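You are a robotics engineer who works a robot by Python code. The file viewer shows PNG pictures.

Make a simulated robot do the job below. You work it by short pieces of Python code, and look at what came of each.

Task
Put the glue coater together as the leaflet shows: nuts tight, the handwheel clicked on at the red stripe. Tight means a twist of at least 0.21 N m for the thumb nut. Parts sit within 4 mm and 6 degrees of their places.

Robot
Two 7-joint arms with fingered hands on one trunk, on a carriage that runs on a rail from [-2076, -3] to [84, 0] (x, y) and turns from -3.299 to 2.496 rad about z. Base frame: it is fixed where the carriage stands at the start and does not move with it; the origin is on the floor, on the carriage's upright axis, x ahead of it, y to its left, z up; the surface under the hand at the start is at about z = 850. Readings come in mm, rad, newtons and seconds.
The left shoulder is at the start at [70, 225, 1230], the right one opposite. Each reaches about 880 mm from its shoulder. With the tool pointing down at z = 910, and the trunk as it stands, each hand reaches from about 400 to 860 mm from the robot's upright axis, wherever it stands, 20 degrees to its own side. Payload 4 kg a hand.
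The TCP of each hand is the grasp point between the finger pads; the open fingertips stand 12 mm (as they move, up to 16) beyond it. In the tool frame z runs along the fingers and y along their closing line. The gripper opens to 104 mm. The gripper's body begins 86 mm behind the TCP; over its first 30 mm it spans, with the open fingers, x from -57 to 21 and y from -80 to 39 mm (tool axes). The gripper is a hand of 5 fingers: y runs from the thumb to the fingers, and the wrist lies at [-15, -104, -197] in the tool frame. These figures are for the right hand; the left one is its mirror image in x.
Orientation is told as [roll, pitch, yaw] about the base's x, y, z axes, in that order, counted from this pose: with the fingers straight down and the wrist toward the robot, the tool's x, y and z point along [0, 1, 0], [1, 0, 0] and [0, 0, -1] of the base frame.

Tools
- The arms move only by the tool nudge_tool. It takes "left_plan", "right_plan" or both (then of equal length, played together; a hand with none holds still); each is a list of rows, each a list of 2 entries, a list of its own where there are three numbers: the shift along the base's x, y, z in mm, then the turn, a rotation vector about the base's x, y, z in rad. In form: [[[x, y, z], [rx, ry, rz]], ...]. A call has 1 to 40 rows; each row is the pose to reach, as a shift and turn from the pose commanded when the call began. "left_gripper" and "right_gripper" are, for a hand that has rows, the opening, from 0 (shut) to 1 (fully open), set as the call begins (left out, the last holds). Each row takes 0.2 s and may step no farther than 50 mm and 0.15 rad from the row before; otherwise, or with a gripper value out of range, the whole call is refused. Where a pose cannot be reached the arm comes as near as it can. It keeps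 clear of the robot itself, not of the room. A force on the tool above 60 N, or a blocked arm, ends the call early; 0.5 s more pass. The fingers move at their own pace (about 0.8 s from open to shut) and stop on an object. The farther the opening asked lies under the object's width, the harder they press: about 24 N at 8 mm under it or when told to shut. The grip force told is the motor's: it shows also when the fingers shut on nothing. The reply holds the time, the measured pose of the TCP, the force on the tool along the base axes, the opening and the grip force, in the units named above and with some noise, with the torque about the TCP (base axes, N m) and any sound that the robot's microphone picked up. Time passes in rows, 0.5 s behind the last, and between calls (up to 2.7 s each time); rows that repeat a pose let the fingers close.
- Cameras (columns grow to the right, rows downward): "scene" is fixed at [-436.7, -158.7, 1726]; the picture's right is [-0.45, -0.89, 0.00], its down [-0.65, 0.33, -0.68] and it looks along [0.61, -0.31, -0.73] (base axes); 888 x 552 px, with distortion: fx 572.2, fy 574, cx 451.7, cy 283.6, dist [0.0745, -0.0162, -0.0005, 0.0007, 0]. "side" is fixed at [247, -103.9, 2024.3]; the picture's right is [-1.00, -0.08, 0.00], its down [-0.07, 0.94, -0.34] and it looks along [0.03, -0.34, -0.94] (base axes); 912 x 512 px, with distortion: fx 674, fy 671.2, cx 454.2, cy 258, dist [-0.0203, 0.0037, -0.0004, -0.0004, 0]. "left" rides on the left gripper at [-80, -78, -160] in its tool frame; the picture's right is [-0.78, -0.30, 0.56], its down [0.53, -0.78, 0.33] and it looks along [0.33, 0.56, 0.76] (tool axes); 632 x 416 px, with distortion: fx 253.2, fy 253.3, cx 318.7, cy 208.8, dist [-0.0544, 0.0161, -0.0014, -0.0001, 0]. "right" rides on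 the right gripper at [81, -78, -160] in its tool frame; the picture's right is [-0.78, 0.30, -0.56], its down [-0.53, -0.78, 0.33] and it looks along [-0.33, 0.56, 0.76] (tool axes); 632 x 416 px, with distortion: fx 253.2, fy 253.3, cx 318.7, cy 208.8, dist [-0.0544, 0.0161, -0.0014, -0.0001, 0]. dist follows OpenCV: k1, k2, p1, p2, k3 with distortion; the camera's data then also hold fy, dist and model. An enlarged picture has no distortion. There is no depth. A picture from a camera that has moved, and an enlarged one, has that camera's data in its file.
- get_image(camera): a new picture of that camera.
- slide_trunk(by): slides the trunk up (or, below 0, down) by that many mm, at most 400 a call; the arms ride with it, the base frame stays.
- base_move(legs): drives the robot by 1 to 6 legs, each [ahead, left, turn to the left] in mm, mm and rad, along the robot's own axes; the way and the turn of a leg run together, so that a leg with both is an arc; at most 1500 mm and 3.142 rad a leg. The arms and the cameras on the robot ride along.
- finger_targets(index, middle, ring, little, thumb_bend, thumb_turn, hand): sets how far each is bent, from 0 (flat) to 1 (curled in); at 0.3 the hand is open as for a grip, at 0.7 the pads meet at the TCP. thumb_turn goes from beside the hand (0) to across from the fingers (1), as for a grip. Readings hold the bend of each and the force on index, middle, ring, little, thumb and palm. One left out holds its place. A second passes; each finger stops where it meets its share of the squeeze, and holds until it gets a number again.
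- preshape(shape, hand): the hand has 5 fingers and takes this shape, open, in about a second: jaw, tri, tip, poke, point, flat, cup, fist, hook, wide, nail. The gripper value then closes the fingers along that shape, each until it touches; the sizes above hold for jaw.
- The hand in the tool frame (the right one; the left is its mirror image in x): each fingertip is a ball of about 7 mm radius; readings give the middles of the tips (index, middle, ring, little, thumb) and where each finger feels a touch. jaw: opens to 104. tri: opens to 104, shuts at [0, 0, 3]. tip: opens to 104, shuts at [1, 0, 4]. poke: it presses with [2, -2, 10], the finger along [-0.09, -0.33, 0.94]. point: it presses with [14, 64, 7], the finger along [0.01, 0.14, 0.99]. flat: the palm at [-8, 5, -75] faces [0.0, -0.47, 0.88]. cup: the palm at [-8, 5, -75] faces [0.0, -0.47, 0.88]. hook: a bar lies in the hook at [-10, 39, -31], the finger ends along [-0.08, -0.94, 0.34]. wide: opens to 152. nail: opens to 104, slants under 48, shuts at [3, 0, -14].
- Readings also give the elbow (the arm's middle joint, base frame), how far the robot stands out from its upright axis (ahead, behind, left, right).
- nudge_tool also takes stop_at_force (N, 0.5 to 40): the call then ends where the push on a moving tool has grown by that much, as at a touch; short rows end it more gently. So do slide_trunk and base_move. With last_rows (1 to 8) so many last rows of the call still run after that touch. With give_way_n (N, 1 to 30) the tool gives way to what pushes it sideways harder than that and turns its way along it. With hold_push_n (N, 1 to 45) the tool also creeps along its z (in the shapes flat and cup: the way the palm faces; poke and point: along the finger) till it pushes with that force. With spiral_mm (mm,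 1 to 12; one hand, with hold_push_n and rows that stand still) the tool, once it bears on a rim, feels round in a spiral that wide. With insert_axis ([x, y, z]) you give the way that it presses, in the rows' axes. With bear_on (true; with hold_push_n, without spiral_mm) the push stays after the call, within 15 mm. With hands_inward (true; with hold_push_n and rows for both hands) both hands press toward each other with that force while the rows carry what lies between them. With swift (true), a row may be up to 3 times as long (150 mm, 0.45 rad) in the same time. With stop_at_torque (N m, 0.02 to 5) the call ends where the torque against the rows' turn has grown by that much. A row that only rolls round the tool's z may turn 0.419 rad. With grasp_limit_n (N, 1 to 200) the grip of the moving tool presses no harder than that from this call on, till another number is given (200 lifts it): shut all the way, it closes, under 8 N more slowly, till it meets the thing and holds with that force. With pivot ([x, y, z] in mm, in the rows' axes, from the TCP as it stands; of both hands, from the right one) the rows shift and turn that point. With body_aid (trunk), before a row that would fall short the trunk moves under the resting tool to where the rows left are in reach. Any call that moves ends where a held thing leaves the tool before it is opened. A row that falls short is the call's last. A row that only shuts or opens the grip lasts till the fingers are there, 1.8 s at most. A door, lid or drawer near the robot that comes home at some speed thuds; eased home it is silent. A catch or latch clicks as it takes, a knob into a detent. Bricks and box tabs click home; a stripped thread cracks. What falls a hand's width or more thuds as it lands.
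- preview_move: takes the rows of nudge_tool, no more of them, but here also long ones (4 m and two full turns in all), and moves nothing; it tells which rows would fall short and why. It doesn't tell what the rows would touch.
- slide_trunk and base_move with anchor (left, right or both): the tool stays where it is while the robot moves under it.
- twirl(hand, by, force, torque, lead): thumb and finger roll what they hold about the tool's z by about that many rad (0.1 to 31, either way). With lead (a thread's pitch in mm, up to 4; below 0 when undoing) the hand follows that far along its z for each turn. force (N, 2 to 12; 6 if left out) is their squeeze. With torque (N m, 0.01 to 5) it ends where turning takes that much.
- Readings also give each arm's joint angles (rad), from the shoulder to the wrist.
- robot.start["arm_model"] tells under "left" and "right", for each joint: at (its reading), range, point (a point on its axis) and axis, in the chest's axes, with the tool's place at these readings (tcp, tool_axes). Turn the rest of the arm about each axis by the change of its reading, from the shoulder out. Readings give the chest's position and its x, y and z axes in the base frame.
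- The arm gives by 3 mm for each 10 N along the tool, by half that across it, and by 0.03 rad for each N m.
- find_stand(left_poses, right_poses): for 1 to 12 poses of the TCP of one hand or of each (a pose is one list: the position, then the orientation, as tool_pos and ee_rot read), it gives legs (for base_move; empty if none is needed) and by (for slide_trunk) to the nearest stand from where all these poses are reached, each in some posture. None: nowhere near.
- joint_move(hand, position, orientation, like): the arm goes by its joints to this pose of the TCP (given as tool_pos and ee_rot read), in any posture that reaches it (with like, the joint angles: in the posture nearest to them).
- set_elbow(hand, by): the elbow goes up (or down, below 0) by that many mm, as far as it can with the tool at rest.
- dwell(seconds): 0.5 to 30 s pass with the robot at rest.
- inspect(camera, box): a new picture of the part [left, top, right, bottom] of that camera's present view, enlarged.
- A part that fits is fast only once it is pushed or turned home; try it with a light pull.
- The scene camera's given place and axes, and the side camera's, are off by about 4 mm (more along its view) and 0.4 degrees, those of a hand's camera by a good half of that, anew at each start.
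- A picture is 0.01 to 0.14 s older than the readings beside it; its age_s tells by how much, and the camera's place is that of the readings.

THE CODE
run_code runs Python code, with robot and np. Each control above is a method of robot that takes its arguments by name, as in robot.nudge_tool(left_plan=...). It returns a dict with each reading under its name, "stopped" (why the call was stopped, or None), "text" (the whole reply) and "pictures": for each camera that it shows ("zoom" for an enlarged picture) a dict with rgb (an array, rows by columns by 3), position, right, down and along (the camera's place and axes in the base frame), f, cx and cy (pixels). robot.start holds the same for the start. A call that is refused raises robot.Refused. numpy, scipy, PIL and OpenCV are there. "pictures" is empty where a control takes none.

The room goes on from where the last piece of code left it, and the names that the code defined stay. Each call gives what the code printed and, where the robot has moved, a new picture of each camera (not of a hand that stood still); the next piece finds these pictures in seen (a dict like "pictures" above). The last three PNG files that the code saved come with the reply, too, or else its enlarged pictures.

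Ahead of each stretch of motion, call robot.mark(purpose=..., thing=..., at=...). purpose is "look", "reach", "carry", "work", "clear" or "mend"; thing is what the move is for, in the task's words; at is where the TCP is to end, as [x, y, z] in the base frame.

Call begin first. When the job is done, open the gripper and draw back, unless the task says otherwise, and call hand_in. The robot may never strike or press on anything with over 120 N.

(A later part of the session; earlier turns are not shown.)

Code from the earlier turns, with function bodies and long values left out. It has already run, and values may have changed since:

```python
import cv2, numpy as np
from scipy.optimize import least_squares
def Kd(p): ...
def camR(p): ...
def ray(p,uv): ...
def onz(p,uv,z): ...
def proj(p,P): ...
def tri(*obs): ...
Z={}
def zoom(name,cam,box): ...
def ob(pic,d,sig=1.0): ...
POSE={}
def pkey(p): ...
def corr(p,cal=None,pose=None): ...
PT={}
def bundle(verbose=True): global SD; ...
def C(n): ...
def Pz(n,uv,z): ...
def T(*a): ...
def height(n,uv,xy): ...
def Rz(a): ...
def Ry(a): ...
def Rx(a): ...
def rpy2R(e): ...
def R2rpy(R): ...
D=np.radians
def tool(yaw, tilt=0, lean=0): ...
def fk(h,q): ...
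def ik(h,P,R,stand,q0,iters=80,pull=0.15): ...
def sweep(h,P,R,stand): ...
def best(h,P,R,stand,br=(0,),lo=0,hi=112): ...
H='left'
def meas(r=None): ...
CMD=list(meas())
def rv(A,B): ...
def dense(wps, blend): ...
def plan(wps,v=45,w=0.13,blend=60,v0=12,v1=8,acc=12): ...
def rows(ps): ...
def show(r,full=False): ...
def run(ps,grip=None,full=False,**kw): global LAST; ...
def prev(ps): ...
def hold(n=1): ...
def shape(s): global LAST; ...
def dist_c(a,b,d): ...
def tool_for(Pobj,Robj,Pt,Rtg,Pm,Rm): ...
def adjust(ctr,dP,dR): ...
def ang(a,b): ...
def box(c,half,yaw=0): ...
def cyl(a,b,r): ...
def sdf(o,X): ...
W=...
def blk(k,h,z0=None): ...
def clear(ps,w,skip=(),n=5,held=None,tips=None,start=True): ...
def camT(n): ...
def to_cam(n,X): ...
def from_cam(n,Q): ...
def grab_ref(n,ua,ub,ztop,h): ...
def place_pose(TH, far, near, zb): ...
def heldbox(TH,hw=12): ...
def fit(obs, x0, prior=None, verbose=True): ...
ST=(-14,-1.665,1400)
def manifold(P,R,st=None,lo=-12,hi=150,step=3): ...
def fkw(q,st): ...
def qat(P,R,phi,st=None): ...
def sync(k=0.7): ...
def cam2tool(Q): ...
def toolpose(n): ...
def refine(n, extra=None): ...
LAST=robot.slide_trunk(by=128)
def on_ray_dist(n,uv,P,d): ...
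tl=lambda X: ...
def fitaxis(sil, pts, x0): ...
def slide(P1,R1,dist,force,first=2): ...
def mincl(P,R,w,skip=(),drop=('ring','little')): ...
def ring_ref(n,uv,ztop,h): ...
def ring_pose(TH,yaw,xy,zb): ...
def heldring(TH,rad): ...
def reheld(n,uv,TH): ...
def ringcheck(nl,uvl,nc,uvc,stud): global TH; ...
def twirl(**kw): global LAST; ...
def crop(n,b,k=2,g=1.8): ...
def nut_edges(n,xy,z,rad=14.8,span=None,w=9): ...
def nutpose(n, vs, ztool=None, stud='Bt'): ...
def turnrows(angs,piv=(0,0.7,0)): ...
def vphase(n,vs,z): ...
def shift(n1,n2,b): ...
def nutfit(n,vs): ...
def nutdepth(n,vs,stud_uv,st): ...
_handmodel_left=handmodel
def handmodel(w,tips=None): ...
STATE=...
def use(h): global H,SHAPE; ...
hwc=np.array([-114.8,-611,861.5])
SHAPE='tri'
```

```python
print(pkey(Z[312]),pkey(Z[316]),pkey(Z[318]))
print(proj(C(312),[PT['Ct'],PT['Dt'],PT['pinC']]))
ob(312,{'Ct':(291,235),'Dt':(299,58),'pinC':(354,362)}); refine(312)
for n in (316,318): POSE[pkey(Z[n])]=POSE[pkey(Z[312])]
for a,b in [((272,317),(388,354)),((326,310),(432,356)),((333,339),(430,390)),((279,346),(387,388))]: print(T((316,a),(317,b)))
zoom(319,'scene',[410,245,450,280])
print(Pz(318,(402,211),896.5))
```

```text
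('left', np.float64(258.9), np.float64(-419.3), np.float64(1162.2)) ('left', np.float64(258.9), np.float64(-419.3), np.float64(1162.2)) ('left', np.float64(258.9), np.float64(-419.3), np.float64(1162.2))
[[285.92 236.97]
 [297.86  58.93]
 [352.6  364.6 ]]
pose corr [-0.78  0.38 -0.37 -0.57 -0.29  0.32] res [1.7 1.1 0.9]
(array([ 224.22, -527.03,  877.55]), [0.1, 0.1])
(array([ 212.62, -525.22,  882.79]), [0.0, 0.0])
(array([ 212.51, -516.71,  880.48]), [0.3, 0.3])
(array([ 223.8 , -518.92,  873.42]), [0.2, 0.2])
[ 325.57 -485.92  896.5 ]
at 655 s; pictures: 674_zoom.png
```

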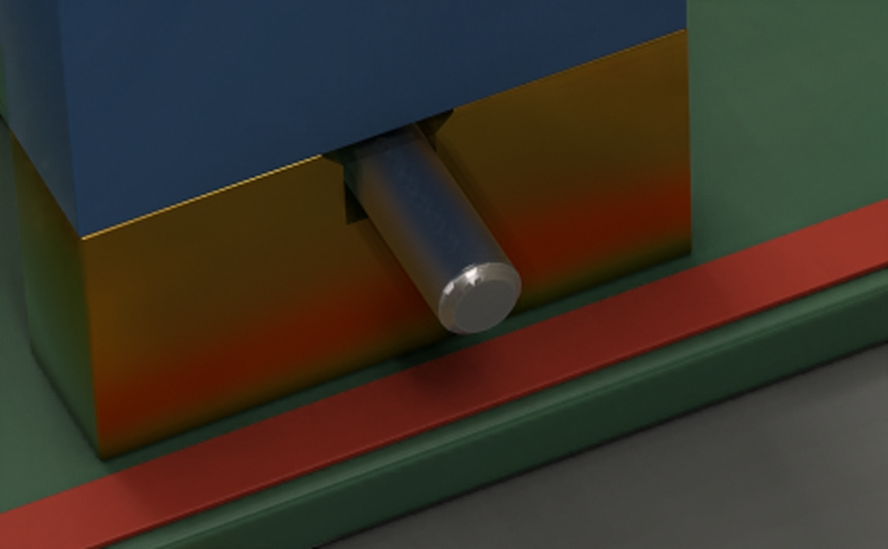

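```python
print(T((318,(402,211)),(319,(487,306))))
print(Pz(319,(487,306),896.5))
print(proj(C(319),[[352.3,-440.6,862.3],[352.3,-528.6,862.3],[352.3,-440.6,904.5],[352.3,-528.6,904.5]]))
# post
for uv in [(279,346),(333,339)]: print(height(316,uv,Pz(316,(275,379) if uv[0]<300 else (320,375),854)[:2]))
print(Pz(316,(275,379),854),Pz(316,(320,375),854),Pz(317,(384,428),854),Pz(317,(424,431),854))
zoom(320,'scene',[460,275,530,320]); zoom(321,'scene',[585,400,680,455])
```

```text
(array([ 326.08, -486.65,  894.3 ]), [0.2, 0.2])
[ 324.06 -486.    896.5 ]
[[ 95.66 461.57]
 [689.79 251.91]
 [ 75.74 236.1 ]
 [685.68  26.  ]]
(np.float64(885.4338719760615), np.float64(0.9800783818892389))
(np.float64(887.1218248938437), np.float64(0.2792244148533481))
[ 224.32 -514.74  854.  ] [ 213.31 -514.62  854.  ] [ 223.61 -514.17  854.  ] [ 212.74 -514.1   854.  ]
at 655 s; pictures: 675_zoom.png, 676_zoom.png
```

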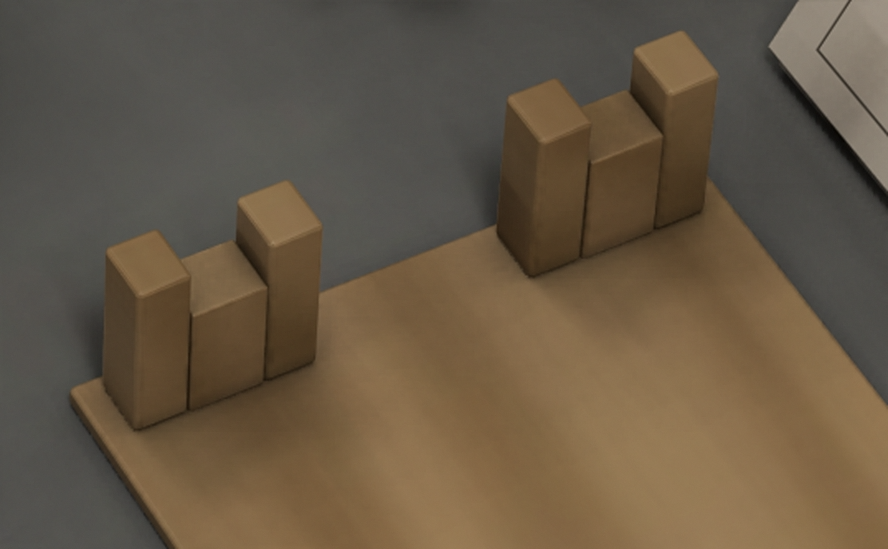

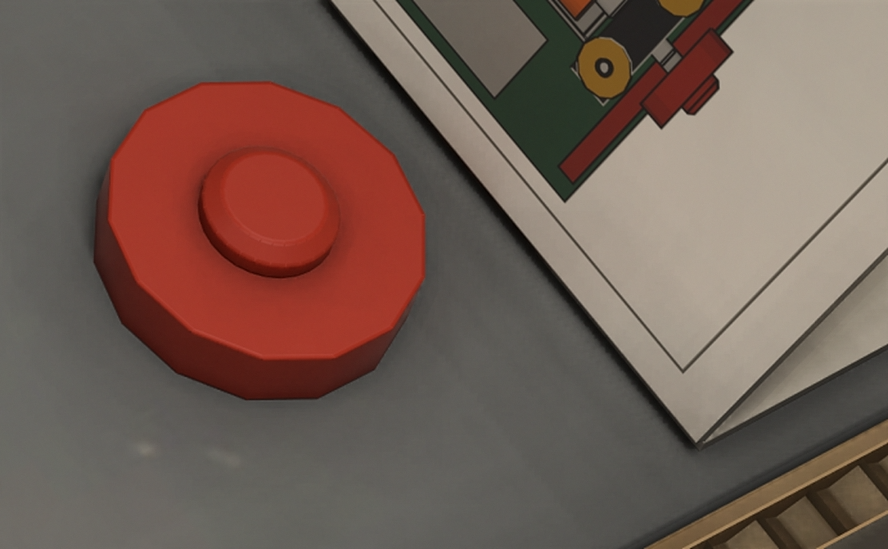

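```python
W['post219-531']=('b',np.array([218.6,-532.,868.]),np.array([6.,17.7,18.5]),np.eye(3))
v321=[(200,83),(270,83),(336,106),(392,152),(425,213),(425,275),(391,328),(334,358),(262,358),(192,331),(137,281),(109,219),(111,161),(143,111)]
b321=[(95,262),(122,323),(176,374),(246,399),(318,399),(373,371)]
v315=[(452,113),(521,131),(573,171),(607,230),(609,292),(582,348),(532,383),(467,393),(400,378),(344,335),(313,276),(310,210),(338,157),(390,123)]
b315=[(290,305),(320,361),(375,404),(441,422),(507,413)]
def circ(X):
    s=least_squares(lambda x: np.linalg.norm(X[:,:2]-x[:2],axis=1)-x[2],[*X[:,:2].mean(0),28]); return s.x
for n,v,b in((321,v321,b321),(315,v315,b315)):
    print(n,'bottom',circ(np.array([Pz(n,uv,850.3) for uv in b])))
    for z in (864,866,868):
        X=np.array([Pz(n,uv,z) for uv in v]); c=circ(X); d=X[:,:2]-c[:2]; a=np.arctan2(d[:,1],d[:,0])
        print('  z',z,c,'phase',np.degrees(np.angle(np.exp(14j*a).sum())/14).round(1))
for i,j in [(0,10),(1,9),(2,8),(3,7),(4,6),(5,5)]: pass
for tb,bb in [((262,358),(246,399)),((334,358),(318,399)),((192,331),(176,374))]: print('thick',height(321,tb,Pz(321,bb,850.3)))
for tb,bb in [((467,393),(441,422)),((400,378),(375,404)),((532,383),(507,413))]: print('thick',height(315,tb,Pz(315,bb,850.3)))
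print('leaf',Pz(321,(699,446),851),Pz(321,(330,0),851),Pz(315,(787,75),851),Pz(315,(0,33),851))
```

```text
321 bottom [-115.15 -611.11   27.71]
  z 864 [-114.57 -611.83   27.9 ] phase -12.4
  z 866 [-115.31 -610.78   27.83] phase -12.4
  z 868 [-116.05 -609.72   27.77] phase -12.4
315 bottom [-115.28 -611.22   28.14]
  z 864 [-115.42 -611.33   27.92] phase -12.3
  z 866 [-114.8  -610.45   27.87] phase -12.3
  z 868 [-114.18 -609.58   27.82] phase -12.3
thick (np.float64(864.8805461544615), np.float64(0.10397727964560688))
thick (np.float64(864.7623111240982), np.float64(0.22490554007908742))
thick (np.float64(865.5578853563386), np.float64(0.08474907466770618))
thick (np.float64(865.5167007659254), np.float64(0.31200898741475913))
thick (np.float64(864.4451310590505), np.float64(0.6325352158086984))
thick (np.float64(865.3982634530821), np.float64(0.029718817626706))
leaf [-179.22 -658.38  851.  ] [ -78.52 -656.76  851.  ] [-182.05 -657.66  851.  ] [ -34.74 -655.49  851.  ]
at 655 s; pictures: none, as the robot has not moved
```

```python
PT['hw0']=np.array([-115.1,-611.1,865.2])
W['hw']=('c',np.array([-115.1,-611.1,850.3]),np.array([-115.1,-611.1,865.2]),27.9)
AL=16; RHO=14
Rpk=tool(-32,-AL); Rin=Rx(D(RHO))@tool(-90,90-AL)
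clear([(np.array([303,-486,960]),Rin),(np.array([303,-486,895]),Rin),(np.array([332,-486,895]),Rin)],54,skip=('steelS','hw','hwcap'),start=False,n=6)
# TCP so that the wheel's axis passes the grip's middle
Ppk=np.array([-115.1,-611.1,863.6])-(Rpk@np.array([0.4,0,3.0]))*[1,1,0]
print(Ppk)
p0=CMD[0].copy(); Rn=CMD[1].copy()
ps=hold(2)+plan([(p0+[0,0,36],Rn,20),(p0+[-60,-10,55],None,60),(Ppk+[40,25,175],None,50),(Ppk+[0,0,160],Rpk)],v=45,v0=10)
prev(ps); clear(ps[:6],38,skip=('n2','studC','sp4'),n=4); clear(ps[5:],70,start=False,n=4)
clear([(Ppk+[0,0,160],Rpk),(Ppk+[0,0,40],Rpk),(Ppk,Rpk)],69,start=False,n=5)
print(np.array([p for p,_ in ps]).round(0))
```

```text
clearance: post219-531 1.3 index0 r1 | bench 2.4 cambox r1 | y1 6.5 middle2 r2 | base 8.0 index2 r2 | b2 10.2 thumb3 r2 | studD 15.3 middle2 r2
[-114.87 -610.72  863.6 ]
17 rows: every row is in reach
clearance: n4 4.7 index1 r1 | orange 7.1 middle2 r1 | p2 9.1 index2 r1 | studD 14.3 index1 r1
clearance: n4 53.3 middle2 r1 | studD 58.8 middle2 r1 | n2 65.1 middle2 r1 | sp3 66.2 middle2 r1
clearance: bench -0.7 middle2 r2 | hw 7.0 middle2 r2 | leaf 9.7 index2 r2 | hwcap 22.6 middle2 r2 | post12-605 52.2 middle0 r2
[[ 364. -453. 1002.]
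 [ 364. -453. 1002.]
 [ 364. -453. 1015.]
 [ 356. -454. 1037.]
 [ 323. -460. 1050.]
 [ 281. -470. 1055.]
 [ 239. -484. 1054.]
 [ 197. -498. 1052.]
 [ 154. -511. 1049.]
 [ 112. -525. 1047.]
 [  70. -539. 1045.]
 [  28. -552. 1043.]
 [ -14. -566. 1041.]
 [ -55. -580. 1038.]
 [ -86. -594. 1033.]
 [-106. -605. 1027.]
 [-115. -611. 1024.]]
at 655 s; pictures: scene, side
```

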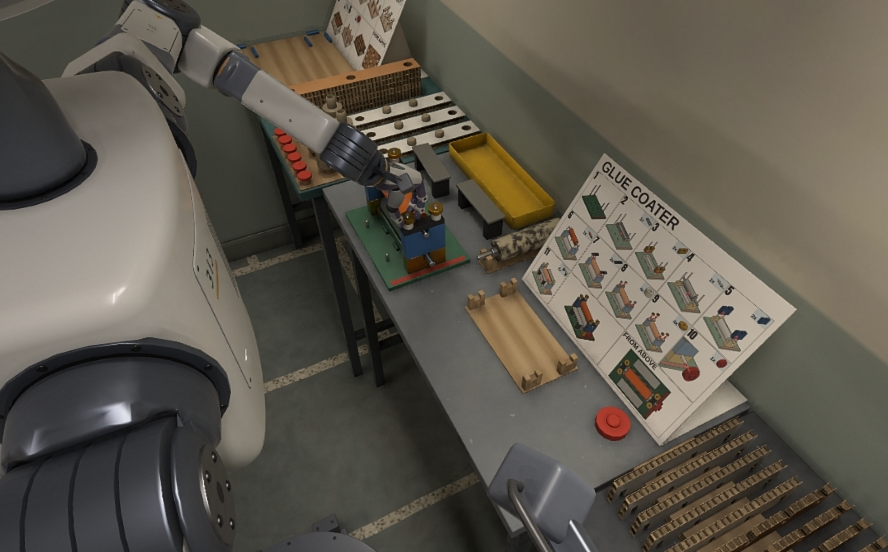

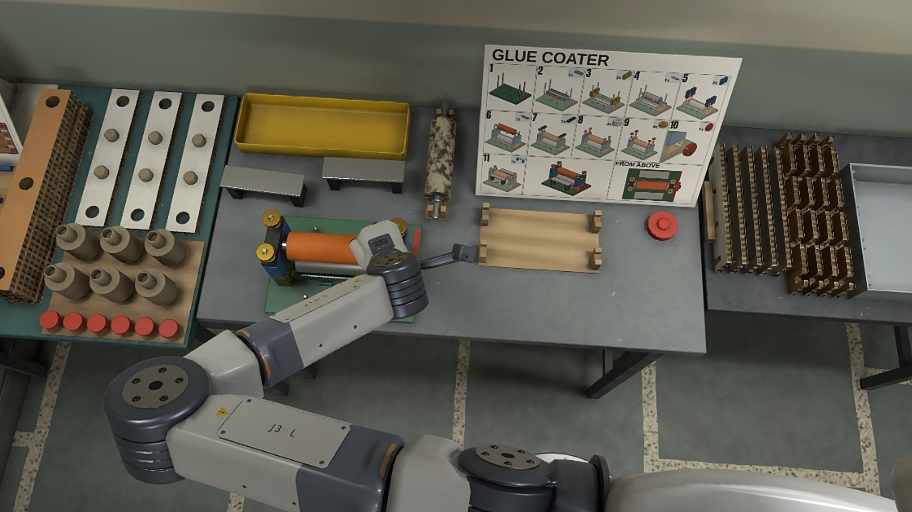

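```python
robot.mark(purpose='clear',thing='thumb nut',at=list(p0+[0,0,36]))
run(hold(2)+plan([(p0+[0,0,36],Rn)],v=25,v0=14,v1=20),grip=0.37)
robot.mark(purpose='reach',thing='handwheel',at=[float(a) for a in Ppk])
ps=plan([(p0+[-60,-10,55],None,60),(Ppk+[40,25,175],None,50),(Ppk+[0,0,160],Rpk)],v=45,v0=20)
r=run(ps,grip=0.67,full=True)
if not r['stopped'] and np.linalg.norm(meas()[0]-CMD[0])<6:
    z0=LAST['chest position'][2]
    LAST=robot.slide_trunk(by=-120); CMD[0]=CMD[0]+[0,0,LAST['chest position'][2]-z0]; show(LAST,True); print(LAST['right_tool_pos'])
ST=(-14,-1.665,LAST['chest position'][2])
```

```text
t 657.3 stop: None | P [ 364.2 -454.7 1040.4] dP [ 0.4 -1.9  2.8] dR(mrad) [ 0.9   0.43 -4.  ] | F [-0.1, 0.3, 0.8] T [0.03, 0.01, 0.0] | w 38.9 gf 0.0 [0.0, 0.1, 0.0, 0.0, 0.0, 0.0]
   > left joints allow a turn about the tool's z of: [0.698, -1.745]
t 660.7 stop: None | P [-114.2 -610.7 1026.8] dP [0.67 0.02 3.2 ] dR(mrad) [ 3.91 -3.65 -8.49] | F [-0.2, 0.3, 1.1] T [0.0, 0.01, -0.01] | w 68.7 gf 0.1 [0.0, 0.1, 0.0, 0.0, 0.1, 0.0]
   > left joints allow a turn about the tool's z of: [2.443, -0.524]
   tips [[-8.7, 42.0, 3.5], [9.5, 42.1, 4.0], [24.7, -6.6, -55.6], [36.2, -9.0, -62.6], [-0.7, -43.3, 3.3]] bend [0.43, 0.43, 0.95, 0.96, 0.44, 0.99] 
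   q [0.939, -0.108, -1.199, 1.114, 0.134, -1.78, 2.171] elbow [118.6, -358.7, 1206.0] chest [-15.0, 0.4, 1400.3]
t 662.7 stop: None | P [-114.5 -611.5  906.7] dP [ 0.37 -0.78  3.7 ] dR(mrad) [ 4.57 -6.38  2.52] | F [-0.3, 0.5, 0.1] T [0.03, 0.01, -0.01] | w 68.7 gf 0.0 [0.0, 0.1, 0.0, 0.0, 0.0, 0.0]
   tips [[-8.7, 42.0, 3.5], [9.5, 42.1, 4.0], [24.7, -6.6, -55.6], [36.2, -9.0, -62.6], [-0.7, -43.3, 3.3]] bend [0.43, 0.43, 0.95, 0.96, 0.44, 0.99] 
   q [0.942, -0.112, -1.196, 1.112, 0.134, -1.787, 2.175] elbow [125.1, -358.0, 1088.3] chest [-13.6, 0.6, 1279.7]
[-466.0, -297.5, 1243.5]
at 663 s; pictures: scene, right, left, side
```

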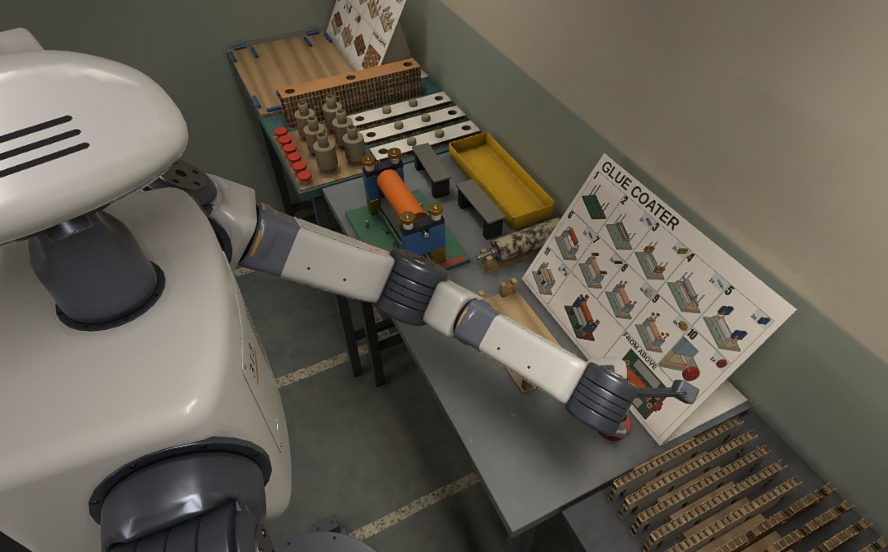

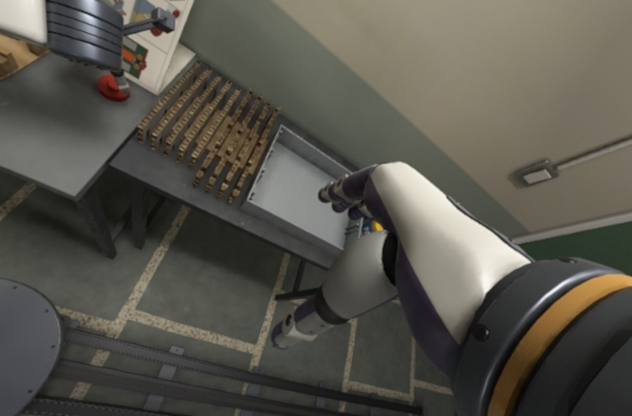

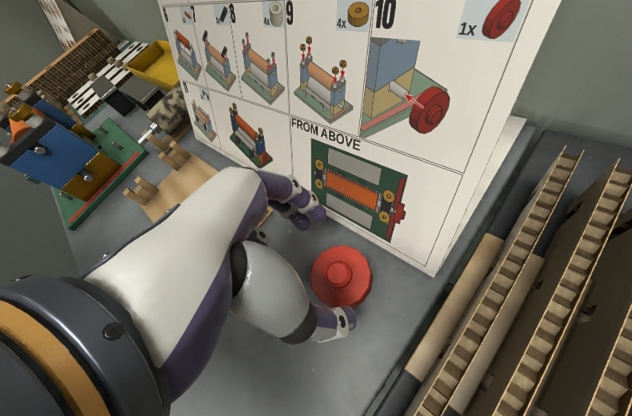

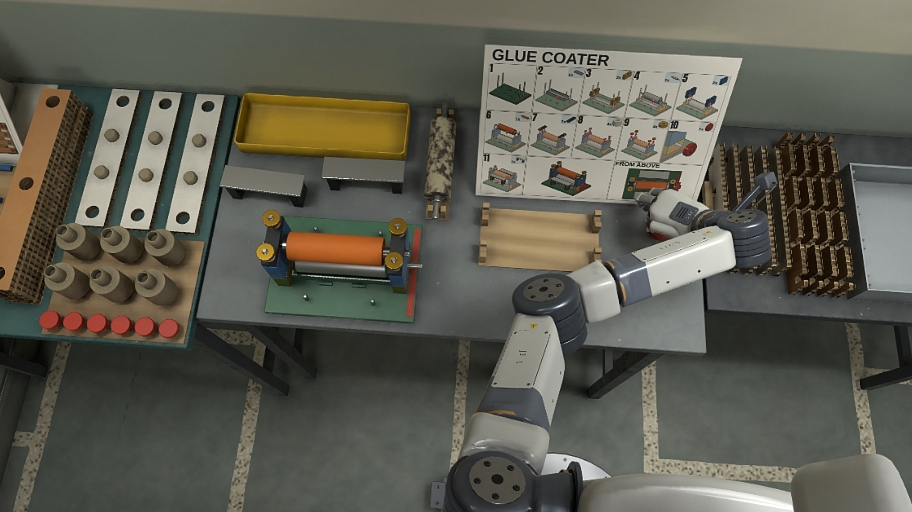

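```python
zoom(322,'left',[290,230,390,325]); zoom(323,'side',[250,200,435,325]); zoom(324,'side',[395,245,435,285])
```

```text
at 663 s; pictures: 683_zoom.png, 684_zoom.png, 685_zoom.png
```

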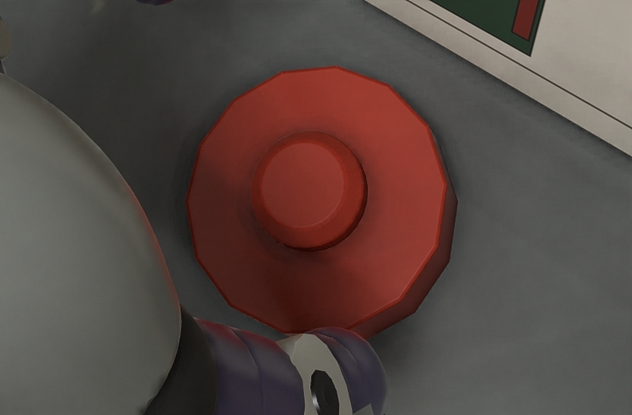

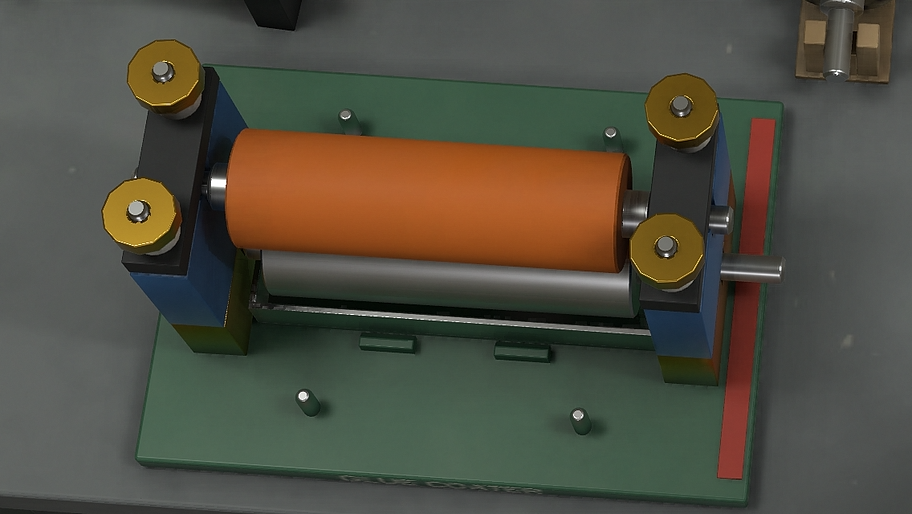

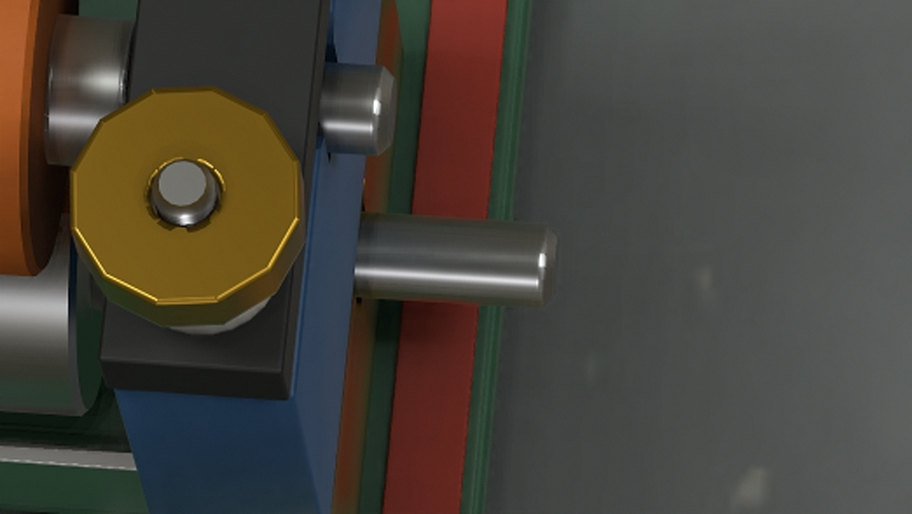

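```python
def wheelv(zt=0,r=27.8): 
    a=D(-12.35)+np.arange(14)*2*np.pi/14; return np.c_[r*np.cos(a),r*np.sin(a),np.full(14,zt)]
v322=[(281,71),(336,67),(388,85),(428,125),(445,183),(438,245),(404,298),(230,305),(195,259),(188,204),(202,148),(234,100)]
for z in (863,865.2,867):
    X=np.array([Pz(322,uv,z) for uv in v322]); print(z,circ(X))
V=wheelv()+PT['hw0']; pv=proj(C(322),V)
for uv in v322:
    j=np.linalg.norm(pv-uv,axis=1).argmin(); PT[f'hwv{j}']=V[j]; print(j,(np.array(uv)-pv[j]).round(1),end='; ')
    ob(322,{f'hwv{j}':uv},2.5)
print(); print('before',toolpose(322)[0]); refine(322); Pa,Ra=toolpose(322); print(Pa,rv(Ra,CMD[1])*1e3,'cmd',CMD[0])
print('shaft',T((318,(402,211)),(324,(550,268)),(319,(487,306))),Pz(324,(550,268),895))
```

```text
863 [-115.1  -611.07   28.05]
865.2 [-115.92 -610.97   27.77]
867 [-116.6  -610.89   27.54]
13 [1.6 0.7]; 12 [2.3 2.7]; 11 [2.4 2.6]; 10 [2.7 1.9]; 9 [1.3 2.9]; 8 [3.2 2.5]; 7 [5.1 2. ]; 4 [0.8 1.4]; 3 [0.2 2.4]; 2 [3.6 4.3]; 1 [4.2 4.2]; 0 [2.5 1.7]; 
before [-114.22 -610.32  908.  ]
pose corr [-0.41 -0.37  0.13  0.36 -0.31  0.12] res [0.6 0.2 0.1 0.2 0.5 0.2 1.  0.8 0.9 1.  1.1 0.2]
[-113.61 -610.4   908.24] [ 3.4  -5.04  1.02] cmd [-114.87 -610.72  903.  ]
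shaft (array([ 325.78, -486.37,  894.63]), [0.2, 0.4, 0.4]) [ 325.59 -485.89  895.  ]
at 663 s; pictures: none, as the robot has not moved
```

```python
P1=CMD[0]+[-1.1,-0.3,0]
ps=[(np.r_[P1[:2],z],Rpk) for z in (898,893,888,883,878,873,869,866,863.5,861.5,860,858.5)]
run(ps,stop_at_force=2.0,full=True)
zoom(325,'left',[275,205,395,320])
```

```text
(resync; short of aim by [-0.67  0.28 -6.9 ] )
t 665.8 stop: stopped in row 12 (left hand): the force on the tool changed by as much as was asked; the commanded pose now lies on the row's line, as far along as the tool got | P [-115.3 -611.3  865.4] dP [0. 0. 0.] dR(mrad) [ 5.95 -6.06  2.51] | F [-1.2, 0.5, 0.6] T [-0.03, -0.03, 0.01] | w 68.7 gf 0.0 [0.0, 0.3, 0.0, 0.0, 0.0, 0.0]
   > left joints allow a turn about the tool's z of: [3.665, -0.524]
   > stopped in row 12 (left hand): the force on the tool changed by as much as was asked; the commanded pose now lies on the row's line, as far along as the tool got
   tips [[-8.7, 42.0, 3.5], [9.5, 42.1, 4.0], [24.7, -6.6, -55.6], [36.2, -9.0, -62.6], [-0.7, -43.3, 3.3]] bend [0.43, 0.43, 0.95, 0.96, 0.44, 0.99] 
   q [1.061, -0.103, -1.517, 1.005, 0.429, -1.641, 2.374] elbow [122.0, -378.3, 1115.9] chest [-13.8, 0.4, 1279.8]
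at 666 s; pictures: scene, left, side, 687_zoom.png
```

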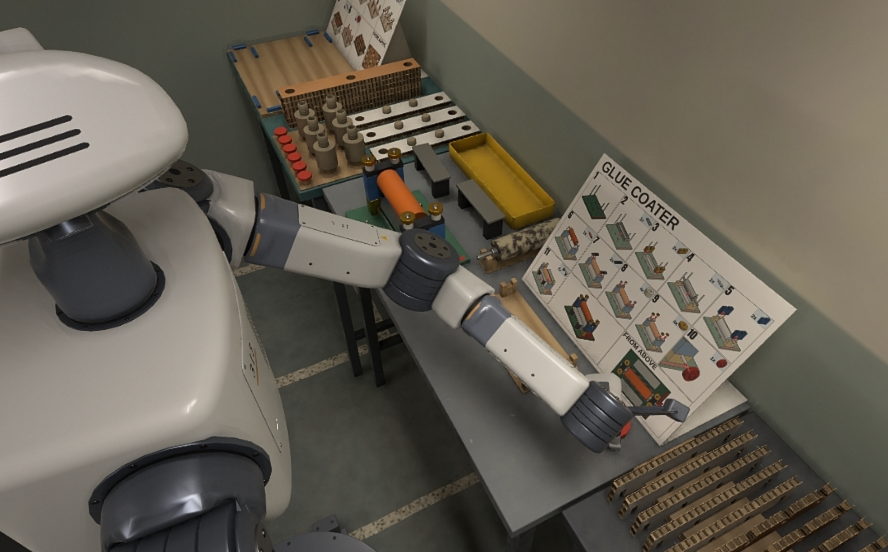

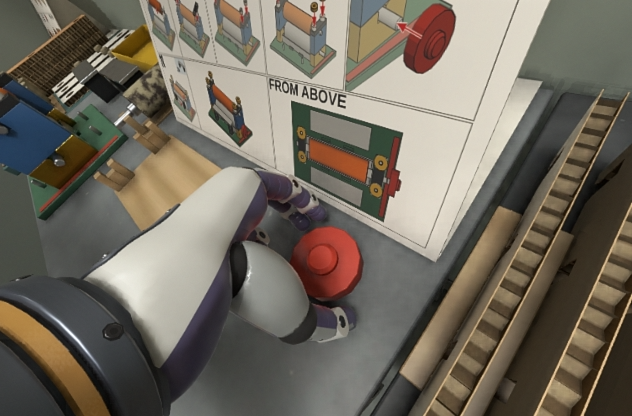

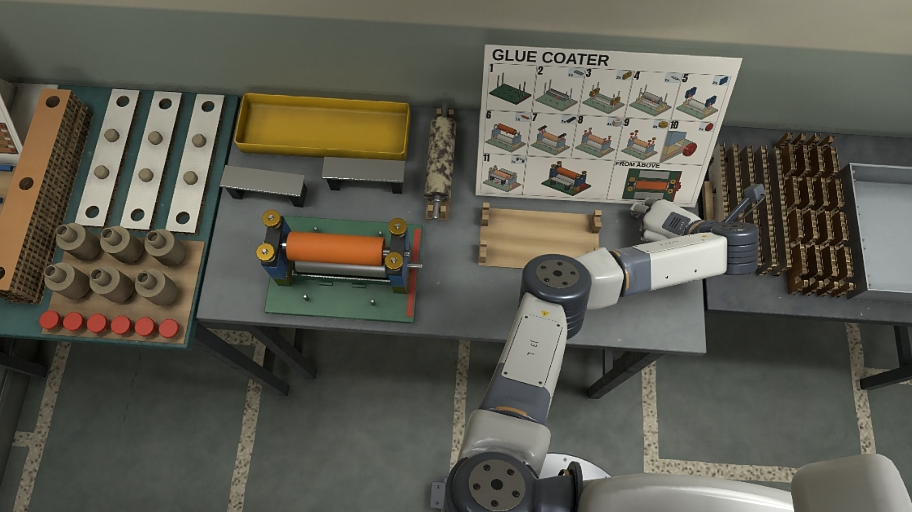

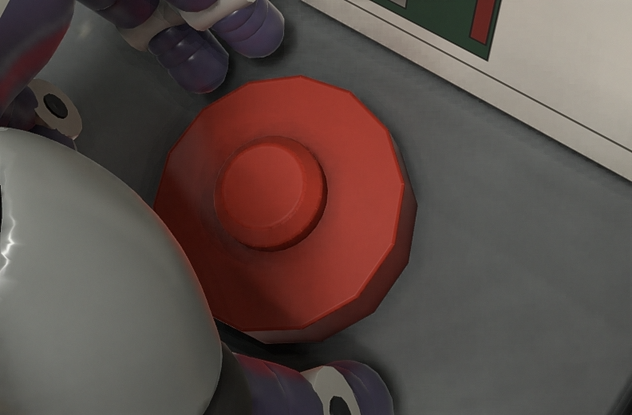

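```python
v325=[(247,84),(302,76),(353,92),(390,130),(403,186),(393,246),(357,298),(304,329),(244,330),(168,157),(202,112)]
pv=proj(C(325),V)
for uv in v325:
    j=np.linalg.norm(pv-uv,axis=1).argmin(); PT[f'hwv{j}']=V[j]; print(j,(np.array(uv)-pv[j]).round(1),end='; ')
    ob(325,{f'hwv{j}':uv},2.5)
print(); print('before',toolpose(325)[0]); refine(325); Pa,Ra=toolpose(325); print(Pa,rv(Ra,CMD[1])*1e3,'cmd',CMD[0])
tips=np.array(LAST['left_fingertips']); print((tips@Ra.T+Pa).round(1))
print('wheel centre (top) in tool',Ra.T@(PT['hw0']-Pa))
```

```text
13 [2.6 5.6]; 12 [5.6 4.7]; 11 [7.3 5.1]; 10 [6.9 5.6]; 9 [3.3 7.5]; 8 [3.3 7.1]; 7 [3.7 6.4]; 6 [5.7 5.7]; 5 [5.4 3.7]; 1 [3.5 7.5]; 0 [3.9 6. ]; 
before [-115.39 -610.44  864.19]
pose corr [-0.82 -1.03  0.09  0.68 -0.58 -0.02] res [0.6 0.6 1.2 1.  0.9 0.7 0.4 0.4 1.  0.9 0.4]
[-114.15 -610.79  864.93] [ 4.71 -6.73  1.3 ] cmd [-115.3 -611.3  865.4]
[[ -83.4 -640.9  864. ]
 [ -74.1 -626.2  858.7]
 [ -99.4 -574.4  911.8]
 [ -94.6 -562.1  915.5]
 [-151.7 -589.2  861.8]]
wheel centre (top) in tool [-0.81 -0.64 -0.05]
at 666 s; pictures: none, as the robot has not moved
```

```python
run([(CMD[0]+[-0.4,0,-1.3],Rpk)]*5,grip=0.35,grasp_limit_n=30,full=True)
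zoom(326,'left',[275,205,395,320])
```

```text
t 667.3 stop: None | P [-115.4 -610.8  864.5] dP [0.3 0.5 0.4] dR(mrad) [ 4.89 -7.76  2.52] | F [1.4, -0.4, 3.0] T [-0.01, -0.04, -0.01] | w 43.3 gf 22.4 [11.0, 13.0, 0.0, 0.0, 22.5, 0.1]
   > left_mean force: [0.49, -0.72, 1.78]
   > right_mean force: [0.03, -0.09, -0.06]
   > left joints allow a turn about the tool's z of: [3.665, -0.524]
   tips [[-8.6, 30.7, 4.1], [8.4, 31.4, 2.5], [25.1, -7.0, -62.1], [35.3, -7.2, -67.5], [0.6, -29.1, 3.3]] bend [0.51, 0.52, 1.0, 1.0, 0.55, 1.0] 
   q [1.059, -0.105, -1.517, 1.002, 0.428, -1.639, 2.374] elbow [121.7, -377.1, 1115.2] chest [-13.6, 0.5, 1279.9]
at 667 s; pictures: scene, left, side, 690_zoom.png
```

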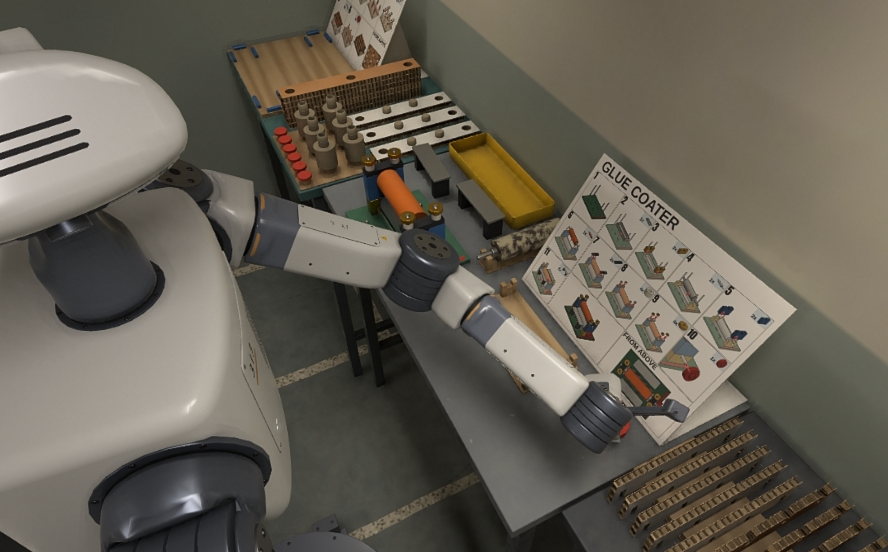

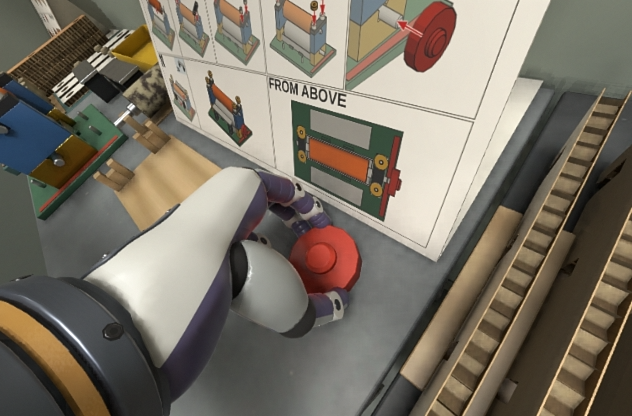

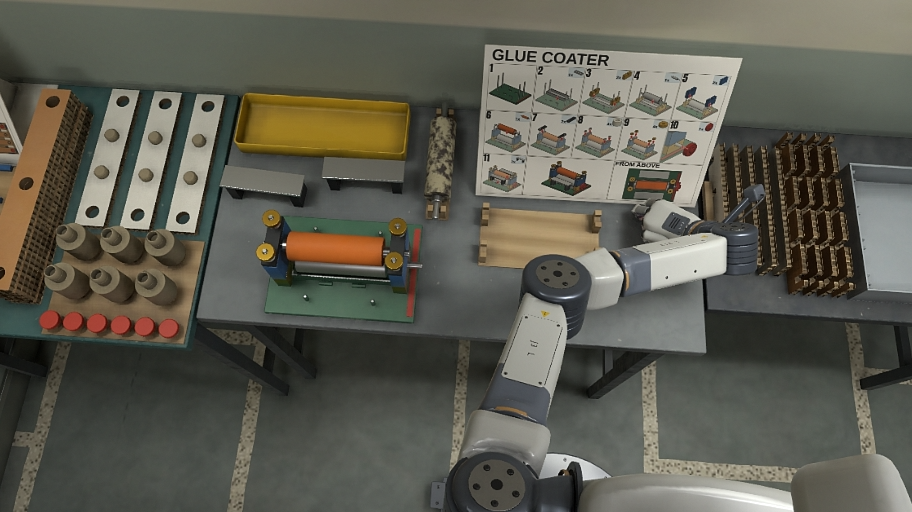

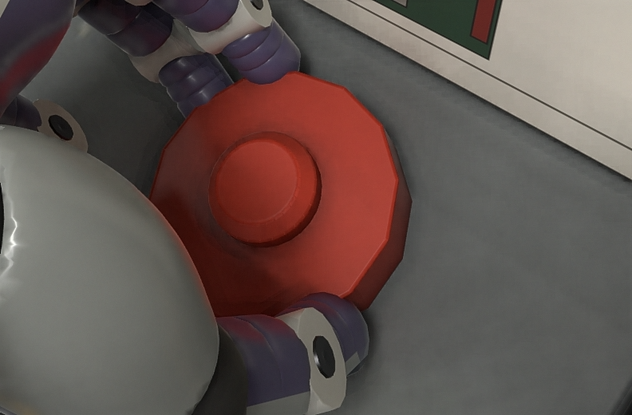

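```python
POSE[pkey(Z[326])]=POSE[pkey(Z[325])]
Pa,Ra=toolpose(326); print(Pa)
wa=np.linspace(0,2*np.pi,16,endpoint=False)
HWs=np.vstack([np.c_[24*np.cos(wa),24*np.sin(wa),np.full(16,z)] for z in(-4,-11)])+PT['hw0']
HELDW=np.c_[(HWs-Pa)@Ra,np.full(32,4.)]
p0=CMD[0].copy(); Ph=np.array([300,-486,942.])
ps=plan([(p0+[0,3,45],Rpk,35),((-20,-535,985),None,90),((230,-480,985),Rin,70),(Ph,Rin)],v=42,w=0.12,v0=8)
prev(ps); clear(ps[2:],48,skip=('hw','hwcap'),held=HELDW,start=False,n=6)
for p,R in ps[::2]: print(p.round(0),np.round(best('left',p,R,ST),2))
```

```text
[-114.18 -612.25  865.99]
22 rows: every row is in reach
clearance: steelS 17.8 HELD r19 | orangeS 28.7 HELD r19 | b2 36.3 HELD r19 | p2 37.4 HELD r19 | y1 39.1 HELD r19 | dirty 42.2 middle1 r19
[-116. -611.  876.] [ 0.31  2.   76.  ]
[-103. -599.  916.] [ 0.34  2.   96.  ]
[ -72. -575.  944.] [  0.35   2.   112.  ]
[ -38. -552.  966.] [  0.27   6.   112.  ]
[   2. -534.  980.] [  0.18   6.   112.  ]
[  47. -520.  985.] [  0.11   6.   112.  ]
[  94. -510.  985.] [0.06 6.   0.  ]
[ 142. -499.  985.] [0.14 6.   0.  ]
[ 189. -490.  983.] [0.25 6.   0.  ]
[ 240. -484.  972.] [0.37 2.   0.  ]
[ 291. -485.  948.] [0.46 2.   4.  ]
at 667 s; pictures: scene, side
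```

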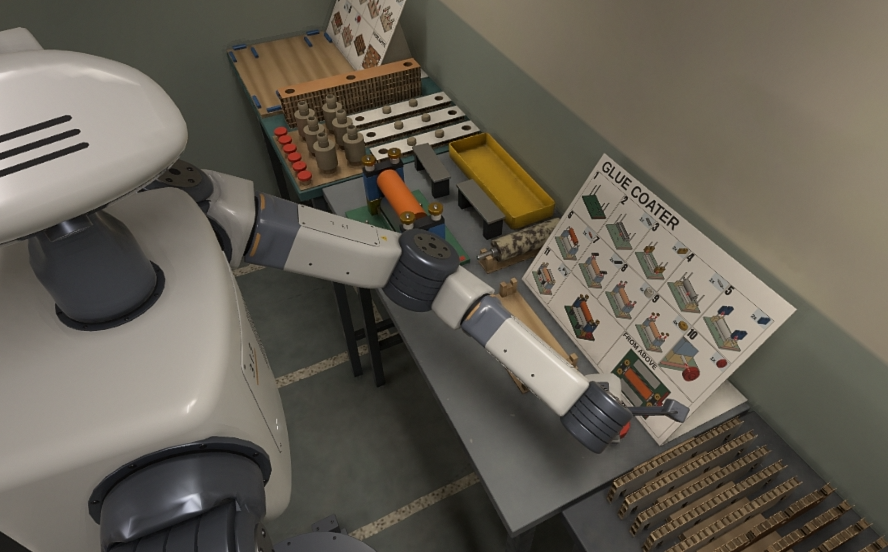

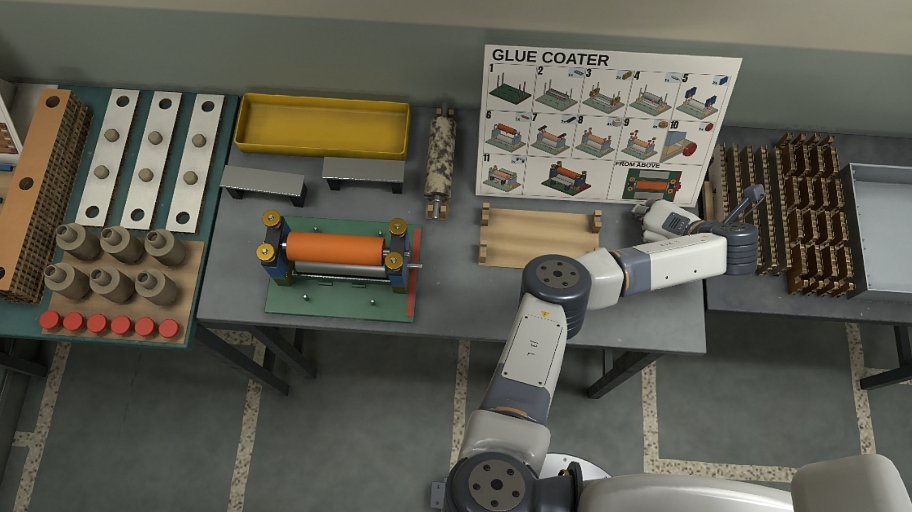

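```python
def margins(ps,lo=10,hi=90): return [(round(float(b[0]),2),int(b[1]),int(b[2])) for b in (best('left',p,R,ST,lo=lo,hi=hi) for p,R in ps[::2])]
opts={
'a':[(p0+[0,3,45],Rpk,35),((-20,-545,950),tool(-70,-10),90),((230,-500,960),Rx(D(8))@tool(-92,45),60),(Ph,Rin)],
'b':[(p0+[0,3,45],Rpk,35),((20,-545,945),tool(-80,-5),90),((220,-510,955),Rx(D(5))@tool(-100,35),60),(Ph,Rin)],
'c':[(p0+[0,3,45],Rpk,35),((40,-560,940),tool(-75,-5),90),((250,-505,950),Rx(D(8))@tool(-92,45),40),(Ph,Rin)]}
for k,wp in opts.items():
    ps=plan(wp,v=42,w=0.12,v0=8); print(k,len(ps),margins(ps)); clear(ps[2:],48,skip=('hw','hwcap'),held=HELDW,start=False,n=5)
```

```text
a 23 [(0.31, 2, 76), (0.36, 6, 88), (0.38, 6, 88), (0.45, 6, 88), (0.46, 6, 88), (0.35, 6, 88), (0.26, 6, 88), (0.17, 6, 88), (0.21, 6, 12), (0.29, 6, 12), (0.39, 6, 12), (0.43, 6, 12)]
clearance: steelS 17.8 HELD r20 | orangeS 28.7 HELD r20 | b2 36.3 HELD r20 | p2 37.4 HELD r20 | post12-531 38.8 HELD r7
b 24 [(0.31, 2, 76), (0.36, 6, 88), (0.39, 6, 88), (0.45, 6, 88), (0.55, 6, 88), (0.53, 6, 88), (0.44, 6, 88), (0.38, 6, 88), (0.31, 6, 12), (0.33, 6, 12), (0.38, 6, 12), (0.43, 6, 12)]
clearance: steelS 17.8 HELD r21 | orangeS 28.7 HELD r21 | post12-605 29.9 HELD r5 | post12-531 30.3 HELD r5 | post219-531 36.1 HELD r15
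c 23 [(0.31, 2, 76), (0.36, 6, 88), (0.39, 6, 88), (0.46, 6, 88), (0.57, 6, 88), (0.45, 6, 88), (0.34, 6, 88), (0.24, 6, 88), (0.27, 6, 12), (0.33, 6, 12), (0.4, 6, 12), (0.43, 6, 12)]
clearance: steelS 17.8 HELD r20 | post12-605 23.2 HELD r4 | post12-531 25.7 HELD r4 | orangeS 28.7 HELD r20 | post219-531 32.2 HELD r13
at 667 s; pictures: none, as the robot has not moved
```

```python
ps=plan(opts['b'],v=42,w=0.12,v0=8); prev(ps)
robot.mark(purpose='carry',thing='handwheel',at=[308,-486,895])
run(ps,full=True)
zoom(327,'left',[270,160,450,330])
```

```text
24 rows: every row is in reach
t 672.4 stop: None | P [ 300.6 -485.7  941.8] dP [ 0.6  0.3 -0.2] dR(mrad) [ 3.65 -4.33 -3.29] | F [0.1, -0.2, -0.5] T [0.01, 0.0, 0.0] | w 43.1 gf 19.4 [9.3, 9.2, 0.0, 0.0, 18.5, 0.1]
   > left joints allow a turn about the tool's z of: [2.793, -0.349]
   tips [[-8.6, 30.7, 4.1], [8.9, 30.3, 3.8], [25.8, -5.5, -66.0], [37.0, -6.5, -69.8], [-0.9, -30.1, 2.5]] bend [0.52, 0.52, 1.0, 1.0, 0.55, 1.0] 
   q [1.403, 0.66, -2.194, 1.941, 0.478, -2.012, 0.976] elbow [372.3, -380.3, 1220.8] chest [-13.9, 0.3, 1279.7]
at 672 s; pictures: scene, left, side, 696_zoom.png
```

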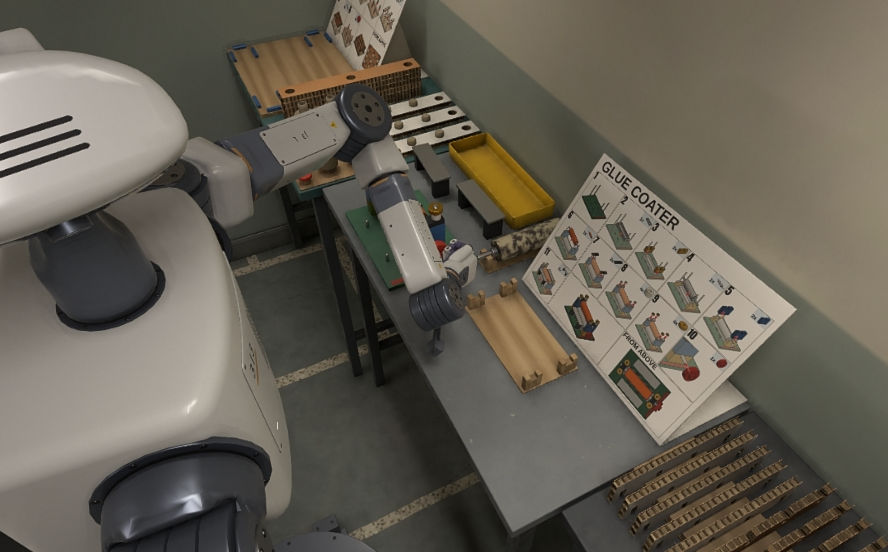

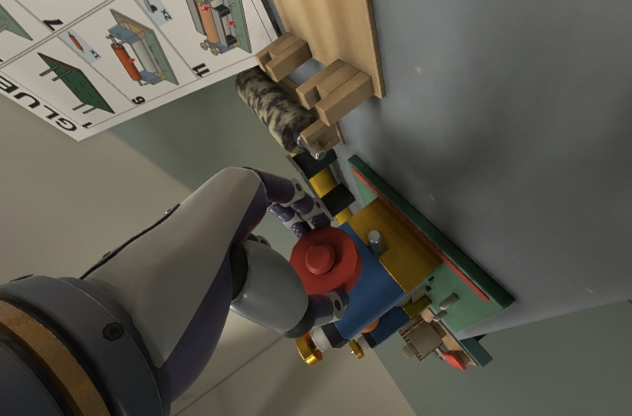

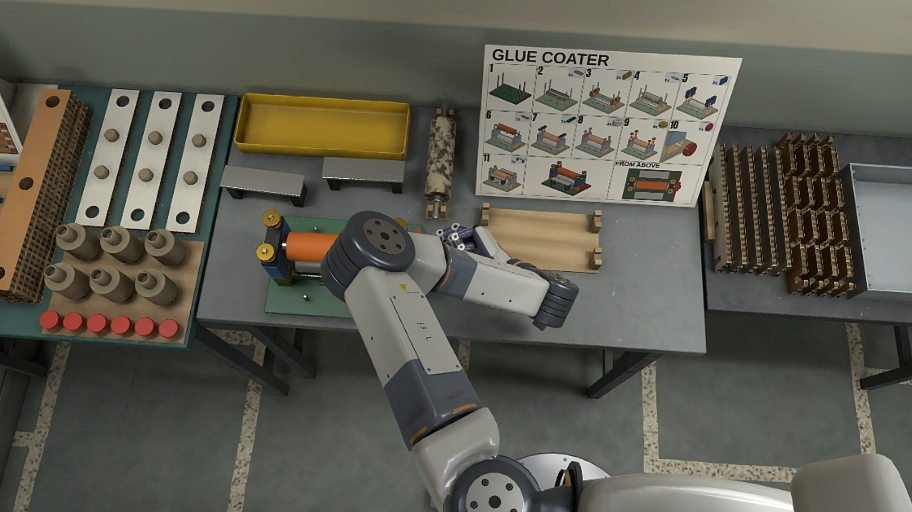

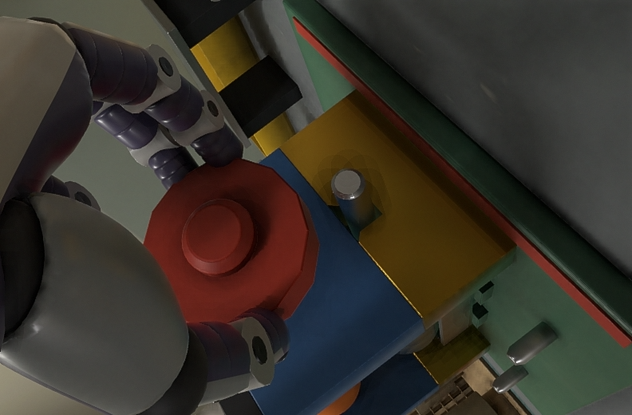

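```python
zoom(328,'left',[275,205,395,320]); zoom(329,'left',[335,190,455,300]); zoom(330,'left',[335,145,525,325])
manifold(np.array([310,-486,895.]),Rin,step=3)
```

```text
0 elbow [203. -94. 939.] b0 [-0.05  0.01 -0.15  1.83 -1.12 -1.33 -0.37] 0.41 | b1 [2.02 1.33 2.77] 0.23
12 elbow [ 252. -110.  943.] b0 [-0.01  0.16 -0.29  1.83 -1.02 -1.48 -0.29] 0.53 | b1 [2.13 1.48 2.85] 0.15
24 elbow [ 297. -133.  955.] b0 [ 0.05  0.32 -0.44  1.83 -0.9  -1.62 -0.19] 0.39 | b1 [2.24 1.62 2.95] 0.05
36 elbow [ 337. -161.  974.] b0 [ 0.13  0.46 -0.61  1.83 -0.76 -1.74 -0.07] 0.27 | b1 [2.38 1.74 3.07] -0.07
48 elbow [ 369. -193. 1000.] b0 [ 0.25  0.58 -0.8   1.83 -0.61 -1.85  0.06] 0.16 | b1 [ 2.53  1.85 -3.08] -0.08
60 elbow [ 391. -229. 1031.] b0 [ 0.41  0.68 -1.03  1.83 -0.44 -1.94  0.22] 0.07 | b1 [ 2.7   1.94 -2.92] 0.07
72 elbow [ 404. -265. 1066.] b0 [ 0.6   0.74 -1.29  1.83 -0.25 -1.99  0.39] 0.01 | b1 [ 2.89  1.99 -2.75] -0.03
84 elbow [ 406. -301. 1104.] b0 [ 0.82  0.77 -1.57  1.83 -0.05 -2.02  0.58] -0.01 | b1 [ 3.09  2.02 -2.56] -0.23
96 elbow [ 397. -335. 1142.] b0 [ 1.04  0.74 -1.85  1.83  0.15 -2.01  0.77] -0.00 | b1 [-2.99  2.01 -2.38] -0.13
108 elbow [ 378. -366. 1180.] b0 [ 1.24  0.68 -2.12  1.83  0.35 -1.97  0.95] 0.04 | b1 [-2.79  1.97 -2.19] 0.04
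120 elbow [ 350. -392. 1215.] b0 [ 1.4   0.58 -2.34  1.83  0.53 -1.9   1.11] 0.11 | b1 [-2.61  1.9  -2.03] 0.11
132 elbow [ 313. -412. 1246.] b0 [ 1.52  0.46 -2.54  1.83  0.69 -1.8   1.26] 0.03 | b1 [-2.45  1.8  -1.88] 0.03
144 elbow [ 270. -425. 1272.] b0 [ 1.6   0.32 -2.7   1.83  0.83 -1.68  1.38] -0.14 | b1 [-2.31  1.68 -1.76] -0.14
at 672 s; pictures: 698_zoom.png, 699_zoom.png, 700_zoom.png
```

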